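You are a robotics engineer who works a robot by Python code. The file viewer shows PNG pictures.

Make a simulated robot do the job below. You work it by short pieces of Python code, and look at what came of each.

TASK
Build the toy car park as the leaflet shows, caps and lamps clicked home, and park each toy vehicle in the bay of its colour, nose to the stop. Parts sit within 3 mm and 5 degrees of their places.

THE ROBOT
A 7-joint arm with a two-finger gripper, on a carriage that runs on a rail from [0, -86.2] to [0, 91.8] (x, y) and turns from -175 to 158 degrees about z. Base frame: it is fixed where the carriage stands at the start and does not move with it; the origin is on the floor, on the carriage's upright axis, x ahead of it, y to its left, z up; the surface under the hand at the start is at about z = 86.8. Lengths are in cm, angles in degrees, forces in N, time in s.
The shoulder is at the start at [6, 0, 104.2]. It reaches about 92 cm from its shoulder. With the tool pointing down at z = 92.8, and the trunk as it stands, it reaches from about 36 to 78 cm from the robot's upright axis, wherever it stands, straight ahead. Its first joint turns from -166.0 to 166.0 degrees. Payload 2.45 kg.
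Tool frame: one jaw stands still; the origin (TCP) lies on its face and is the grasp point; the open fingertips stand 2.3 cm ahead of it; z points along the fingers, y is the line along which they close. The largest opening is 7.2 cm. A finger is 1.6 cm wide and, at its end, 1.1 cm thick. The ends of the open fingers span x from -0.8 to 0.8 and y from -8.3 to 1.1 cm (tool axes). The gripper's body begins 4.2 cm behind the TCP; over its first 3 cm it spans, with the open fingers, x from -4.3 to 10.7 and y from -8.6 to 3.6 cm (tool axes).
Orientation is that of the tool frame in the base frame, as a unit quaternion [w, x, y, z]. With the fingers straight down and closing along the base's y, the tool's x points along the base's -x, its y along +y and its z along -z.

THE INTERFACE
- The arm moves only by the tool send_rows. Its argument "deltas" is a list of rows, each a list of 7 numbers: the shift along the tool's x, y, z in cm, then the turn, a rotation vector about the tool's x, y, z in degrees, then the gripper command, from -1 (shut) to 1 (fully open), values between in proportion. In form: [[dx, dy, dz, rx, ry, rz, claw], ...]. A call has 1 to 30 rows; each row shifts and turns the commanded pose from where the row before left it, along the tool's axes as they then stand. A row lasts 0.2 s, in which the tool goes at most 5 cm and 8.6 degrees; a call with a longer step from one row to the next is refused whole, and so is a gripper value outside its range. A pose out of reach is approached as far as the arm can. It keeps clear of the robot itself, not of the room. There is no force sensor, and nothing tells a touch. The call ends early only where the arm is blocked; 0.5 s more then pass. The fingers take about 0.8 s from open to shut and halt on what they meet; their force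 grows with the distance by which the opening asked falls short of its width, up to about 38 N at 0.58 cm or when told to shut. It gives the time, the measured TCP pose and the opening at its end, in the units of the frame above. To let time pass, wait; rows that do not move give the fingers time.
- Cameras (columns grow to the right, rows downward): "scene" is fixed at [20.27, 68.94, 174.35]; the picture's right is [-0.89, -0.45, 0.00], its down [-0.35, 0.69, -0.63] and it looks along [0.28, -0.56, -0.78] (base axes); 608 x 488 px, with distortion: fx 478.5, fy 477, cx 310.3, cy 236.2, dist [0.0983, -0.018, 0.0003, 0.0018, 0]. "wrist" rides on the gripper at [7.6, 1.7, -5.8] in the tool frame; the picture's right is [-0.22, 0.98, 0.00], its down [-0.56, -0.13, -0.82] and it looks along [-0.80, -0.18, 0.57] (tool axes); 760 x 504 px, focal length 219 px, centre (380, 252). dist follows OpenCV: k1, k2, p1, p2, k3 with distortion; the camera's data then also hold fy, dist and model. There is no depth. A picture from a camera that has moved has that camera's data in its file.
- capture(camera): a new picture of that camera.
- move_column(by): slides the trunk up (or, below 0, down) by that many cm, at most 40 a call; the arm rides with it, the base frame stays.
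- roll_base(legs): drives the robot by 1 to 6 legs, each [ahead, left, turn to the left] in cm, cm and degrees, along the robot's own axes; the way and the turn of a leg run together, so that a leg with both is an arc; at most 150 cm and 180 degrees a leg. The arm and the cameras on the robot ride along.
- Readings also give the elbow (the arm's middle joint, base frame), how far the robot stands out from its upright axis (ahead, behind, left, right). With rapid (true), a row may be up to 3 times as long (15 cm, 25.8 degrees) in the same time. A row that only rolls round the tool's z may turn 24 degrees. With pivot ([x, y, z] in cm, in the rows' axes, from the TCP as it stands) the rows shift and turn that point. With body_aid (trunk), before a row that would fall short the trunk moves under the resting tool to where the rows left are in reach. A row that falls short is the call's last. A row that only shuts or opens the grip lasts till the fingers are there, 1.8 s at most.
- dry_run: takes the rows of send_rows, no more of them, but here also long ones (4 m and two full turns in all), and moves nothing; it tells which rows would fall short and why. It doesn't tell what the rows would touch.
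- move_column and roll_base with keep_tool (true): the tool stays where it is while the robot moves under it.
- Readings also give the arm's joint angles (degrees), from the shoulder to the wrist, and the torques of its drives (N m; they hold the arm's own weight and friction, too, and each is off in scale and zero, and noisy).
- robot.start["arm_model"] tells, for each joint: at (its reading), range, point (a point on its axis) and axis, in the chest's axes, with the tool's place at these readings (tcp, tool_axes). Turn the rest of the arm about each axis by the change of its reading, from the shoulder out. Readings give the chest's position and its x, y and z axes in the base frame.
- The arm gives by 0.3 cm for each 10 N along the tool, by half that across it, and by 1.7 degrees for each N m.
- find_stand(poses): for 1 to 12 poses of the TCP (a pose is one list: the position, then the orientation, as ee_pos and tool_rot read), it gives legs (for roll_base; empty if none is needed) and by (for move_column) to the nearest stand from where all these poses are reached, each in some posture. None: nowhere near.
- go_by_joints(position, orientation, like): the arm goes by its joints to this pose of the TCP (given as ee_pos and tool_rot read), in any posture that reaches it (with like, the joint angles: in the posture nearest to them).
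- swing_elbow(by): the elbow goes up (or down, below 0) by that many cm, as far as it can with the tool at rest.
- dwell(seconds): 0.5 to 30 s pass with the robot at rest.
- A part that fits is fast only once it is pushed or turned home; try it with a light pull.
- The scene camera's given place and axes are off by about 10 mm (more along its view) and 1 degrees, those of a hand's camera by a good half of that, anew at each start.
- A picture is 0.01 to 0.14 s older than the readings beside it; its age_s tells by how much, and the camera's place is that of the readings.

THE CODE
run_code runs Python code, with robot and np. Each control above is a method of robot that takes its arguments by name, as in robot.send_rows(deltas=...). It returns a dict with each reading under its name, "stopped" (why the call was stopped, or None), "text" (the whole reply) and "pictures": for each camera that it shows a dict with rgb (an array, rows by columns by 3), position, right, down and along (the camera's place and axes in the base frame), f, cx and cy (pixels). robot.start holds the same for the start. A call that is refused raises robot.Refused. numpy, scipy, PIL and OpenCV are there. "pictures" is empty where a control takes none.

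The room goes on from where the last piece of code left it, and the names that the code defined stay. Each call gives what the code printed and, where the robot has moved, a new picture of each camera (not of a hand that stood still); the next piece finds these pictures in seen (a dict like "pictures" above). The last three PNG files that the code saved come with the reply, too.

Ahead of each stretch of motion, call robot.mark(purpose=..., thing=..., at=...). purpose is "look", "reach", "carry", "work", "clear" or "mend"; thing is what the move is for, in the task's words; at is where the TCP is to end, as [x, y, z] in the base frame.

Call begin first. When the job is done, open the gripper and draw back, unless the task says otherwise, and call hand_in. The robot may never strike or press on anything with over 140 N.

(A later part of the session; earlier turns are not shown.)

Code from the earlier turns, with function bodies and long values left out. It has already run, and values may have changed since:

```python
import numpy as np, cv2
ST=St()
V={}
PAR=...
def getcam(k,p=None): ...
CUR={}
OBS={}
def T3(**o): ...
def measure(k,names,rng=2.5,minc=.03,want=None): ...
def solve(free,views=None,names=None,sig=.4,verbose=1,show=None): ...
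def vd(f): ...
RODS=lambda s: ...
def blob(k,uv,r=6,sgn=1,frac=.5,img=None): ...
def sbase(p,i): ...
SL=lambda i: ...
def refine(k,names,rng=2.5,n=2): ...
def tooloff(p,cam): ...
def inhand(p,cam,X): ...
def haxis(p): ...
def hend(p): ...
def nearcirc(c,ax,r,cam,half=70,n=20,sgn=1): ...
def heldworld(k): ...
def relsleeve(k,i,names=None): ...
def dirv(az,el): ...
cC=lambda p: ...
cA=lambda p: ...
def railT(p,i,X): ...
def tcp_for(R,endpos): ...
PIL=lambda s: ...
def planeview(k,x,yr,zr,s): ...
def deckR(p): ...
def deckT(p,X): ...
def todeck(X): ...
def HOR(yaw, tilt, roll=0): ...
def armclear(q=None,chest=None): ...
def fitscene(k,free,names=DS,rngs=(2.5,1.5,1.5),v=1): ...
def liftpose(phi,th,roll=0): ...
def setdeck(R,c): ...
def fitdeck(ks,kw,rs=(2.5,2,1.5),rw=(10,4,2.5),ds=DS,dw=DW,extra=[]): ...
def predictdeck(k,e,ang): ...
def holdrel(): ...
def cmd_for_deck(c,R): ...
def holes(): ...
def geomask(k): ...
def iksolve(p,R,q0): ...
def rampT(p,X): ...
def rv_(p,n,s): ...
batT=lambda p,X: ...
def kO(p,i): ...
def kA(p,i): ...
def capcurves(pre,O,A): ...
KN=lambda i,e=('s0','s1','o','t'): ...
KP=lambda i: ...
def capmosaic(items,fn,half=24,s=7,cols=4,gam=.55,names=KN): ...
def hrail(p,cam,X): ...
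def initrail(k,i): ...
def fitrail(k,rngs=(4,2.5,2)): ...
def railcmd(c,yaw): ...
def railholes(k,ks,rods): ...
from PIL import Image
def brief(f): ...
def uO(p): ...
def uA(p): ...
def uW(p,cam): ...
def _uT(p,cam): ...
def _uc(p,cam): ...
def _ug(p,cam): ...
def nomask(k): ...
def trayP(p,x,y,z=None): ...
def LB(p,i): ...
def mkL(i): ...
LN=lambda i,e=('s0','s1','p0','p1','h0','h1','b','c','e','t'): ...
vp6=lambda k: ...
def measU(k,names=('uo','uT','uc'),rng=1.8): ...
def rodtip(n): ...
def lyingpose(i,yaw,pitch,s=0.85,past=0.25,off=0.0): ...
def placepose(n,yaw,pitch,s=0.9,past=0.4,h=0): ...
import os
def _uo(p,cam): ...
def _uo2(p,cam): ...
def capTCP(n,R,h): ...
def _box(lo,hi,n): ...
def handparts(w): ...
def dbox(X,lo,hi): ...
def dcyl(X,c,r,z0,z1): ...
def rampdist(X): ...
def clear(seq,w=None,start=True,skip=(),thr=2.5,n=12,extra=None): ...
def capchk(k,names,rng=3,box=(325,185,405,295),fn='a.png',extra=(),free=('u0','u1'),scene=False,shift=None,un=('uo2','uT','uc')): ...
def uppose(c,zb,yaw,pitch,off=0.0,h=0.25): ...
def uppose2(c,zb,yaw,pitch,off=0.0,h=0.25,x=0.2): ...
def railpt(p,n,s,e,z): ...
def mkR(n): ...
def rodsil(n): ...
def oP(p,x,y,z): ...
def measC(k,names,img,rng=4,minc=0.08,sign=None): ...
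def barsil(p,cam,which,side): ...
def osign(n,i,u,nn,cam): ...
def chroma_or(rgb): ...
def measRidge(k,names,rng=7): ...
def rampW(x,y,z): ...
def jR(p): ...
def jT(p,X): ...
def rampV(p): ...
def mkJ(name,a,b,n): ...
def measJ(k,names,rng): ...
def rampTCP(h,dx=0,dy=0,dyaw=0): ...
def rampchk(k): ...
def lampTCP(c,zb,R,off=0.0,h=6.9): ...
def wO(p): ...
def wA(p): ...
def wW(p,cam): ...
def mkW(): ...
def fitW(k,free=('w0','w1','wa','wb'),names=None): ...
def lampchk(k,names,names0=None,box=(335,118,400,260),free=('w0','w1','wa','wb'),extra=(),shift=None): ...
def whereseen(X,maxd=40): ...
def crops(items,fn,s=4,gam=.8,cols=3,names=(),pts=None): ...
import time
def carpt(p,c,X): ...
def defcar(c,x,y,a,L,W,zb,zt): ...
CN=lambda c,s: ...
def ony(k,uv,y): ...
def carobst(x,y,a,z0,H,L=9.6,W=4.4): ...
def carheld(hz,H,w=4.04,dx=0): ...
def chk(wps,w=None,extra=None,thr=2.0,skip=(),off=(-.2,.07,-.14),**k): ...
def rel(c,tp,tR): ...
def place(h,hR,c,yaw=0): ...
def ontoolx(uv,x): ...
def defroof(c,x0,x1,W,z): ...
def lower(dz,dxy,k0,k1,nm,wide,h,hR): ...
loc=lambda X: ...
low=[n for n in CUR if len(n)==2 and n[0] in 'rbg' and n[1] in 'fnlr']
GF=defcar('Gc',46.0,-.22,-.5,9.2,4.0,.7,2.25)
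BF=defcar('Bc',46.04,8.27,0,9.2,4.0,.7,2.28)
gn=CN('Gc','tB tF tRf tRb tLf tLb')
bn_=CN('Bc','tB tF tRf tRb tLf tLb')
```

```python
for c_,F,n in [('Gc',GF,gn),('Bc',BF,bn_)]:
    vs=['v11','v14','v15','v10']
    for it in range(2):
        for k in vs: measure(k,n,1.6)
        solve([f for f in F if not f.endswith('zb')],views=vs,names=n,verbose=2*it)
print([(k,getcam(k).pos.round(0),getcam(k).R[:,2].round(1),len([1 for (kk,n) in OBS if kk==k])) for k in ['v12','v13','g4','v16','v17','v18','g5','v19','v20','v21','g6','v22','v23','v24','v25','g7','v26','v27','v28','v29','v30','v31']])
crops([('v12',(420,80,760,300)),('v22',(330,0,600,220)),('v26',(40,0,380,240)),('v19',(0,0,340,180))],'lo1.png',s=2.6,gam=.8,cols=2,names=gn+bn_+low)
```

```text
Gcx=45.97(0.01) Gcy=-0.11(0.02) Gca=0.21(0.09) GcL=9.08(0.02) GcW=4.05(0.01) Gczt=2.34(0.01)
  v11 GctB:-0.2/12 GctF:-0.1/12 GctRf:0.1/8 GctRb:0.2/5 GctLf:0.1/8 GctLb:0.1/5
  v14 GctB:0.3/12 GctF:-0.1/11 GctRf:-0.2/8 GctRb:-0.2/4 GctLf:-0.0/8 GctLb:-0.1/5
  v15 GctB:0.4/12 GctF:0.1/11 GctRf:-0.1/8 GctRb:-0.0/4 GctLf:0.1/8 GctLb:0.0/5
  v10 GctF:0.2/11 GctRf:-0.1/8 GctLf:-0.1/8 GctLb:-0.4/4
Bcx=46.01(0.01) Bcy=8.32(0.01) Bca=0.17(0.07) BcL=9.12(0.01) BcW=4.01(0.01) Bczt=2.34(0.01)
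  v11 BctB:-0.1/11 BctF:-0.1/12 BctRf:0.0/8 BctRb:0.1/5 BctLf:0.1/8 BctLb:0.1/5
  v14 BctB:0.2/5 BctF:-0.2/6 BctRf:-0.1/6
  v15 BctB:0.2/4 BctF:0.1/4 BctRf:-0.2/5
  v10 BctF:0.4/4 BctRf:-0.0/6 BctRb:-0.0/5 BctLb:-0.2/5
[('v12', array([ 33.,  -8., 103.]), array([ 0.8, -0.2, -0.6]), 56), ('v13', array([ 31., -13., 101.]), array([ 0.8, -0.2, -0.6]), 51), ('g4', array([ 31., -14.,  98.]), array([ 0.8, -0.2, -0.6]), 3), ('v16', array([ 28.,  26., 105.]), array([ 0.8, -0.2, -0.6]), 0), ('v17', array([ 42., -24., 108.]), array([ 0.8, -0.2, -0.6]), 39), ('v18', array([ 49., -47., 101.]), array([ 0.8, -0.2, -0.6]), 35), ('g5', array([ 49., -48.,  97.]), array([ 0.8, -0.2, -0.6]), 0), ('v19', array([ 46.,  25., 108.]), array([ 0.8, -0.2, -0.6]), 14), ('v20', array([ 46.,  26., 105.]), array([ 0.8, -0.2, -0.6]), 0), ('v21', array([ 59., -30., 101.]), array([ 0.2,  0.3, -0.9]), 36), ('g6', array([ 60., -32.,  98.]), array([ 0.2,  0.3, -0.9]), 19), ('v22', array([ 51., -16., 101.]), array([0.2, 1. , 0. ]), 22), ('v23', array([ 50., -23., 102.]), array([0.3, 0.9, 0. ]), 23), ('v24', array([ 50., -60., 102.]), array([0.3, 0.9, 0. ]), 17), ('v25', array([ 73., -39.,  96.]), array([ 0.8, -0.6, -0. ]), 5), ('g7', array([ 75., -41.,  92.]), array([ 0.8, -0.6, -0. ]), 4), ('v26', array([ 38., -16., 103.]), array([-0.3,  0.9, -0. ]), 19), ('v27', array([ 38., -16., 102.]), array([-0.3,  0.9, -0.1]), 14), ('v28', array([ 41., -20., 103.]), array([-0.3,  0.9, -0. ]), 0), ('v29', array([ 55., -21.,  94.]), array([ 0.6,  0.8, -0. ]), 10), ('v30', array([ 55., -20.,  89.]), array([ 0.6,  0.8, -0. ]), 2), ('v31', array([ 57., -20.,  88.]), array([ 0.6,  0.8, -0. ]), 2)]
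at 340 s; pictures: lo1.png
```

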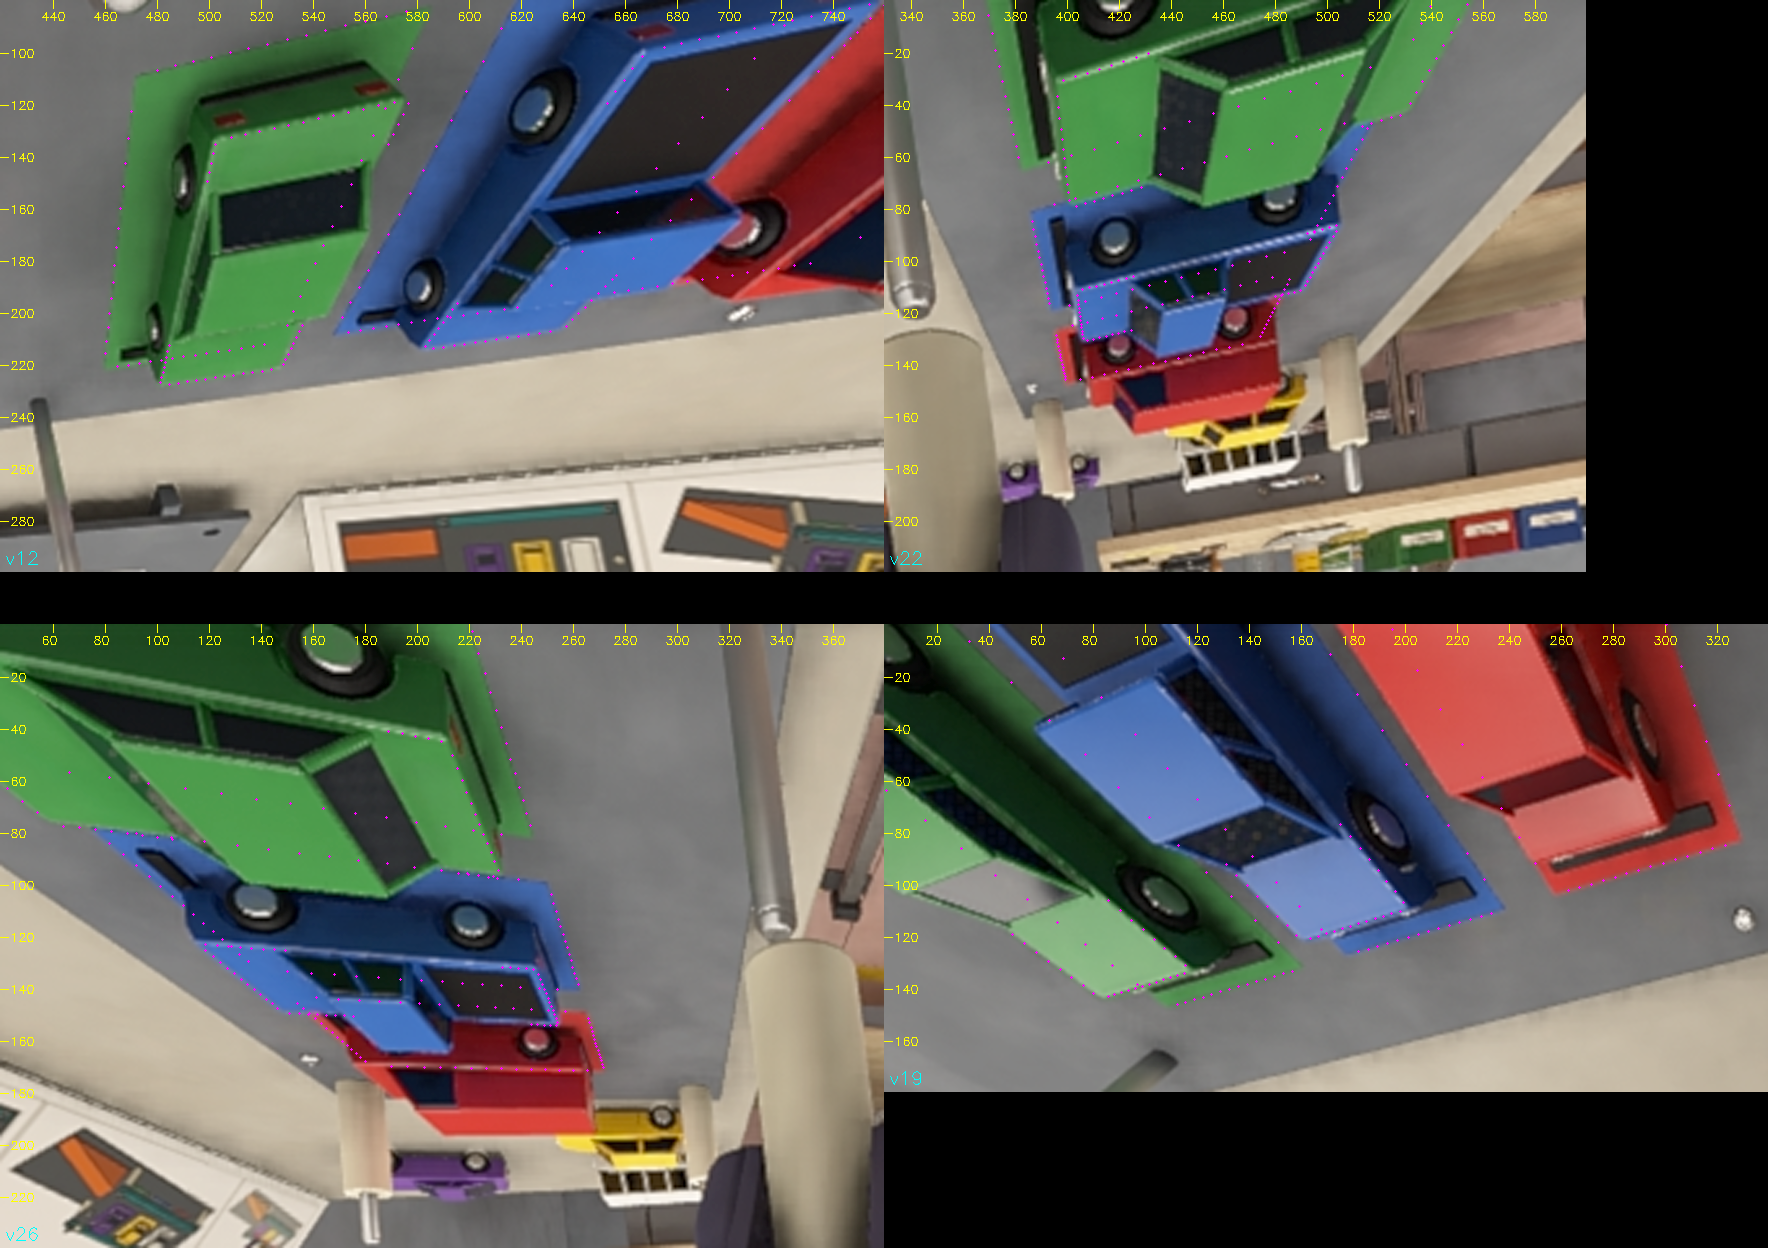

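```python
vs=['v11','v14','v15','v10','v12','v13','v19','v22','v23','v26','v27']
for c_,F,n in [('Gc',GF,gn),('Bc',BF,bn_)]:
    for it in range(2):
        for k in vs: measure(k,n,1.6)
        solve([f for f in F if not f.endswith('zb')],views=vs,names=n,verbose=2*it)
for b in 'gbr':
    print(b,[CUR[b+s](PAR).mean(0) for s in 'nflr'])
crops([('v22',(365,0,425,165)),('v23',(400,50,480,190)),('v19',(210,20,340,110))],'lo1.png',s=6,gam=.7,cols=3)
```

```text
Gcx=45.95(0.00) Gcy=-0.16(0.00) Gca=0.25(0.04) GcL=9.13(0.01) GcW=4.07(0.01) Gczt=2.31(0.00)
  v11 GctB:-1.2/7 GctF:-0.3/12 GctRf:0.1/8 GctRb:0.4/4 GctLf:0.1/8 GctLb:0.2/5
  v14 GctB:-0.2/12 GctF:-0.2/11 GctRf:-0.2/8 GctRb:-0.1/4 GctLf:-0.0/8 GctLb:-0.1/5
  v15 GctB:-0.1/12 GctF:-0.1/11 GctRf:-0.1/8 GctRb:0.0/4 GctLf:0.0/8 GctLb:0.0/5
  v10 GctF:-0.0/11 GctRf:-0.2/8 GctLf:-0.3/8 GctLb:-0.7/3
  v12 GctB:0.3/12 GctF:0.3/12 GctRf:0.0/8 GctRb:-0.1/5 GctLf:-0.6/8 GctLb:-0.3/5
  v13 GctB:0.3/12 GctF:0.3/12 GctRf:-0.2/8 GctLf:-0.5/8 GctLb:-0.0/4 GctRb:-0.5/5
  v19 GctF:0.2/7 GctRf:0.5/8 GctLf:0.3/8
  v22 GctB:0.5/8 GctF:0.0/4 GctRf:0.2/8 GctLf:0.1/8 GctLb:0.3/5
  v23 GctB:0.5/12 GctF:-0.8/8 GctRf:-0.3/8 GctRb:0.0/5 GctLf:0.6/8 GctLb:0.5/5
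  v26 GctB:-0.2/12 GctF:0.1/8 GctLf:-0.0/7 GctLb:-0.2/5
  v27 GctB:-0.3/11 GctF:-0.1/9 GctLf:-0.0/8 GctLb:0.4/5 GctRf:0.2/4 GctRb:0.1/5
Bcx=46.05(0.00) Bcy=8.26(0.00) Bca=0.19(0.05) BcL=9.19(0.01) BcW=4.08(0.01) Bczt=2.28(0.00)
  v11 BctB:-0.1/10 BctF:0.2/12 BctRf:0.4/8 BctRb:0.6/5 BctLf:-0.0/8 BctLb:0.0/5
  v14 BctB:-0.1/5 BctF:-0.1/6 BctRf:0.0/6
  v15 BctB:-0.1/4 BctF:0.1/4 BctRf:-0.1/5
  v10 BctF:0.4/4 BctRf:-0.1/5 BctRb:-0.0/5 BctLb:-1.0/5
  v12 BctB:0.1/12 BctF:0.3/12 BctLf:-0.0/5 BctLb:0.5/4 BctRf:-0.1/8 BctRb:-0.2/5
  v13 BctF:-0.1/12 BctLf:0.3/3 BctRf:-0.2/8
  v19 BctF:-0.5/9 BctRf:0.2/8 BctLf:-0.2/8
  v22 BctF:-0.6/8 BctRf:0.0/8 BctRb:0.3/5 BctLf:0.7/8 BctLb:-0.5/5 BctB:0.8/3
  v23 BctB:-0.1/4 BctF:-0.3/10 BctRf:-0.0/8 BctRb:0.1/5 BctLf:0.9/8 BctLb:-0.4/5
  v26 BctB:0.2/12 BctF:0.2/12 BctLf:0.1/7 BctLb:0.8/5 BctRf:-0.4/8 BctRb:-0.5/5
  v27 BctB:0.0/12 BctF:0.1/11 BctRf:0.2/8 BctRb:0.1/5 BctLf:0.6/7 BctLb:0.9/5
g [array([40.65, -0.22, 86.81]), array([51.86, -0.21, 86.81]), array([46.25,  3.09, 86.81]), array([46.26, -3.53, 86.81])]
b [array([40.64,  8.28, 86.81]), array([51.85,  8.29, 86.81]), array([46.24, 11.59, 86.81]), array([46.25,  4.97, 86.81])]
r [array([40.63, 16.78, 86.81]), array([51.84, 16.79, 86.81]), array([46.23, 20.09, 86.81]), array([46.24, 13.47, 86.81])]
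at 340 s; pictures: none, as the robot has not moved
```

```python
crops([('v22',(365,0,425,165)),('v23',(400,50,480,190)),('v19',(210,20,340,110))],'n1.png',s=6,gam=.7,cols=3)
X=np.array([68.,18,89])
best=whereseen(X,30);print(best)
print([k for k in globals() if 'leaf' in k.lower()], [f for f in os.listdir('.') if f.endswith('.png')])
```

```text
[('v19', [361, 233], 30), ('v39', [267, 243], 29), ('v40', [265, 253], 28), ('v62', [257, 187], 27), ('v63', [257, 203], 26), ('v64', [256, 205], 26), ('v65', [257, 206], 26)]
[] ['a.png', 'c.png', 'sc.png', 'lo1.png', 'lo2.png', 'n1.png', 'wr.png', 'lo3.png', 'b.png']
at 340 s; pictures: none, as the robot has not moved
```

View /tmp/n1.png

```text
The path /tmp/n1.png does not exist. Please provide a valid path.
```

```python
print(os.getcwd())
im=Image.open('n1.png').copy();im.save('n2.png')
mosaic_=[('v62',(130,150,380,320)),('v65',(130,150,380,320)),('v19',(260,200,510,370)),('v39',(150,200,400,370))]
crops(mosaic_,'n3.png',s=3.2,gam=.9,cols=2)
time.sleep(.3)
```

```text
/workdir/runs/start0
at 340 s; pictures: n3.png
```

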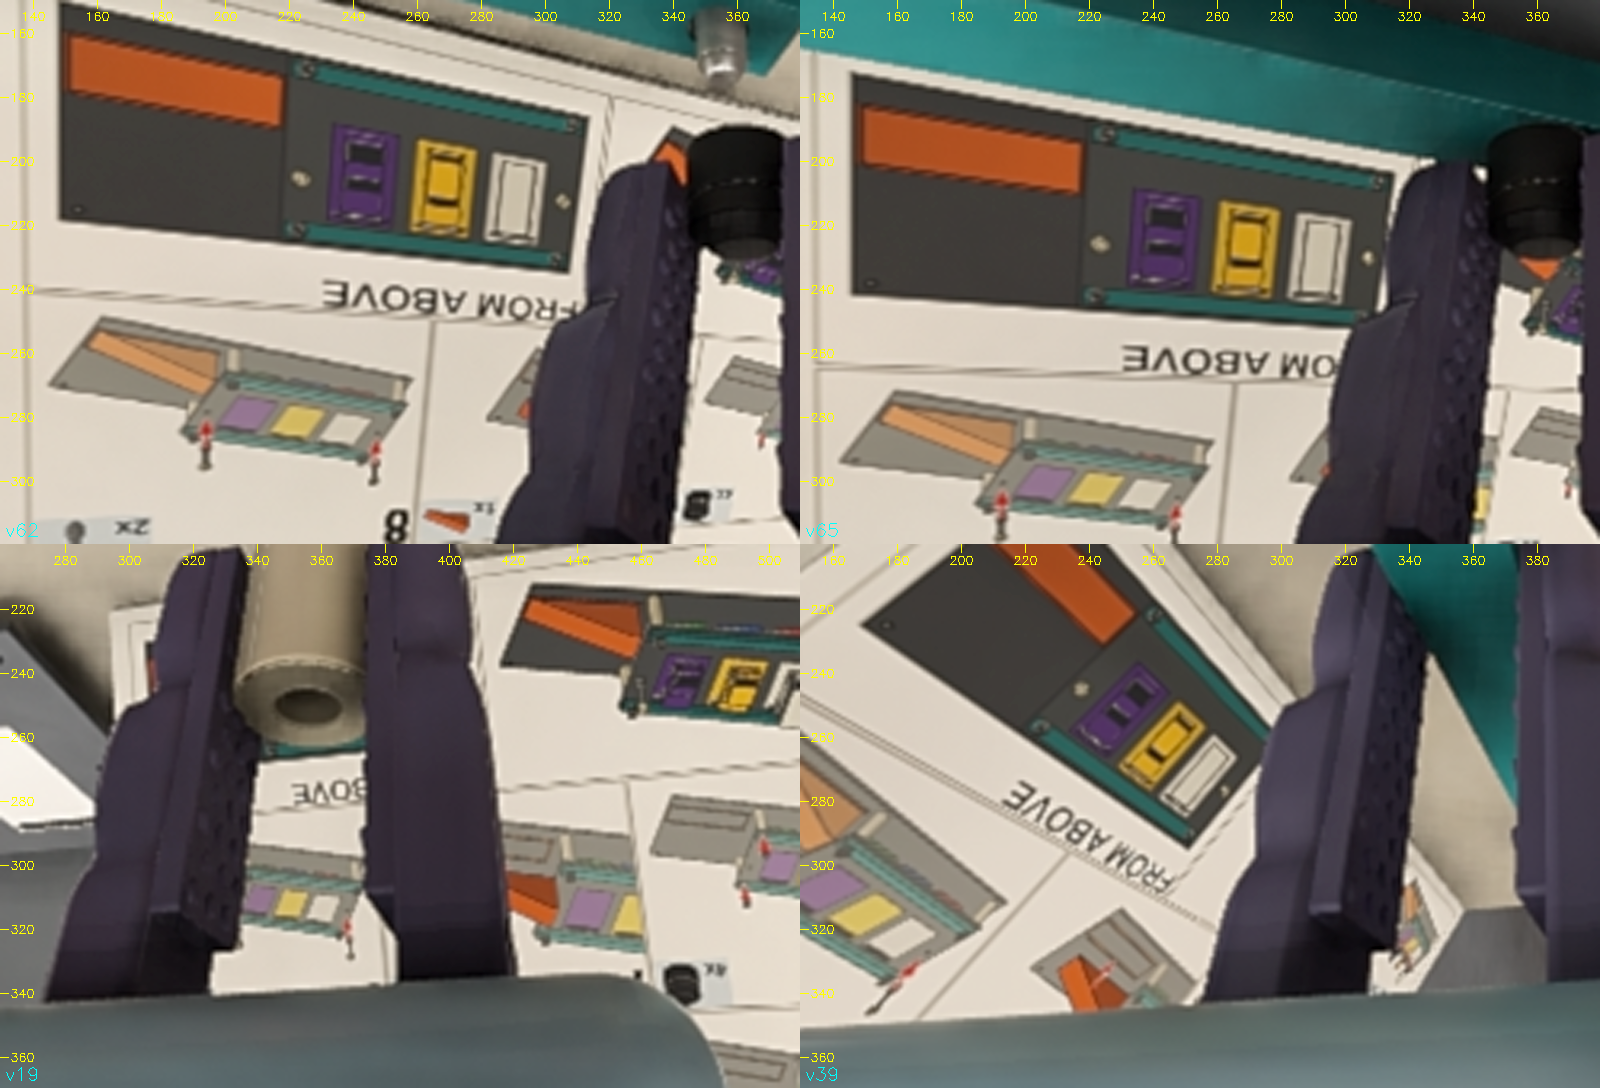

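View /workdir/runs/start0/n1.png

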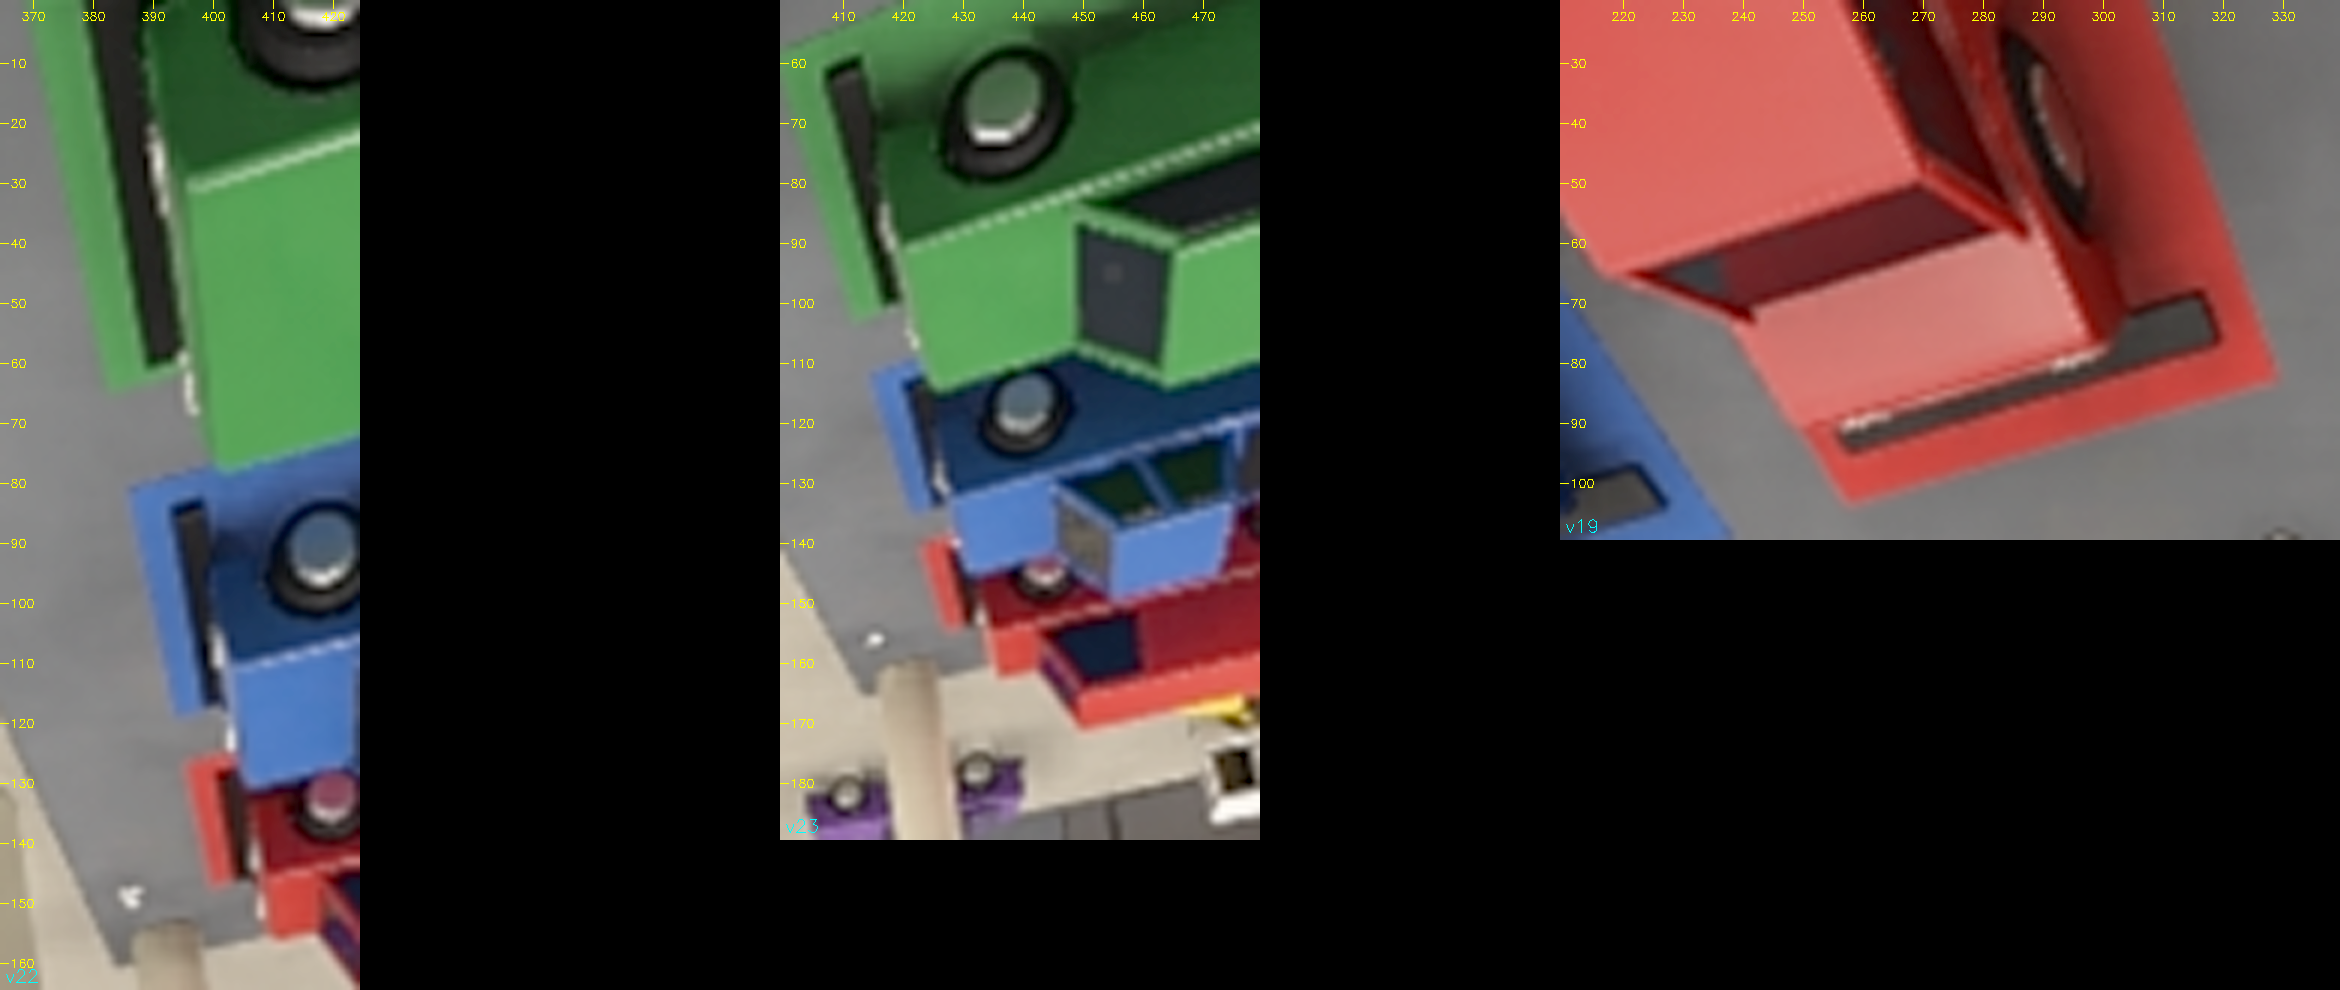

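```python
def rect(k,corners):
    # corners: yellow/white/purple bay block: purple near-right, white near-left, white far-left, purple far-right
    s=50;dst=np.array([[-3.54,40.62],[20.08,40.59],[20.08,51.81],[-3.54,51.84]])
    dst=np.c_[(dst[:,0]+6)*s,(dst[:,1]-38)*s].astype(np.float32)
    H=cv2.getPerspectiveTransform(np.array(corners,np.float32),dst)
    return cv2.warpPerspective(V[k]['rgb'],H,(29*s,17*s),flags=cv2.INTER_CUBIC)
o=rect('v62',[(233,187.5),(300.3,199.3),(296.7,226.3),(231.8,217.8)])
o=(255*(o/255.)**.7).astype(np.uint8)
for x in (41.6,46.22,50.83): cv2.line(o,(0,int((x-38)*50)),(1450,int((x-38)*50)),(0,255,255),1)
Image.fromarray(o).save('n4.png');time.sleep(.3)
```

```text
at 340 s; pictures: n4.png
```

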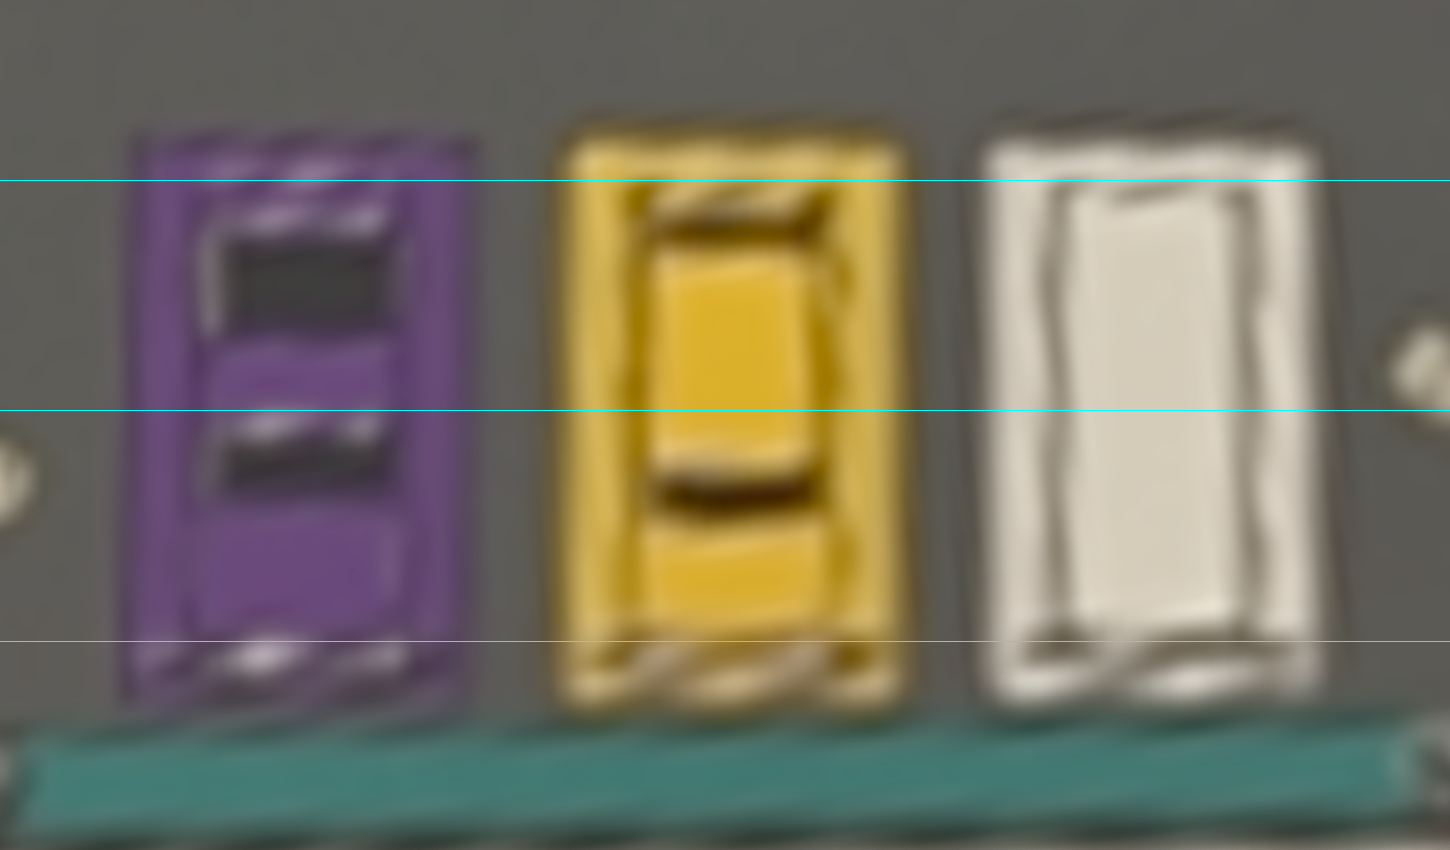

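```python
print('red head L',T3(v19=(295.5,79.3),v22=(408.3,150.5)) is None,'R',T3(v19=(260.5,89.5),v22=(406.8,143)) is None)
print('green head R',getcam('v22').onz(np.array([[391,27],[395.7,63]]),86.81+1.68))
print('blue head',getcam('v22').onz(np.array([[400.7,108],[403,121]]),86.81+1.68))
print('stops',getcam('v22').onz(np.array([[393.5,58],[398.3,83],[404.5,127]]),86.81))
print(ST.last['gripper_width'],ST.last['ee_pos'])
```

```text
[50.62 18.16 88.4 ] [array([-0.3, -0.6]), array([-0.2,  0.1])]
[50.65 15.27 88.46] [array([0.2, 0.3]), array([ 0.1, -0.1])]
red head L False R False
green head R [[50.75 -1.76 88.49]
 [50.75  1.07 88.49]]
blue head [[50.84  6.8  88.49]
 [50.78  9.33 88.49]]
stops [[50.86  2.72 86.81]
 [50.74  5.71 86.81]
 [50.69 14.19 86.81]]
7.12 [38.73, 8.87, 113.7]
at 340 s; pictures: none, as the robot has not moved
```

Request:
hand_in()

```text
Handed in.
```

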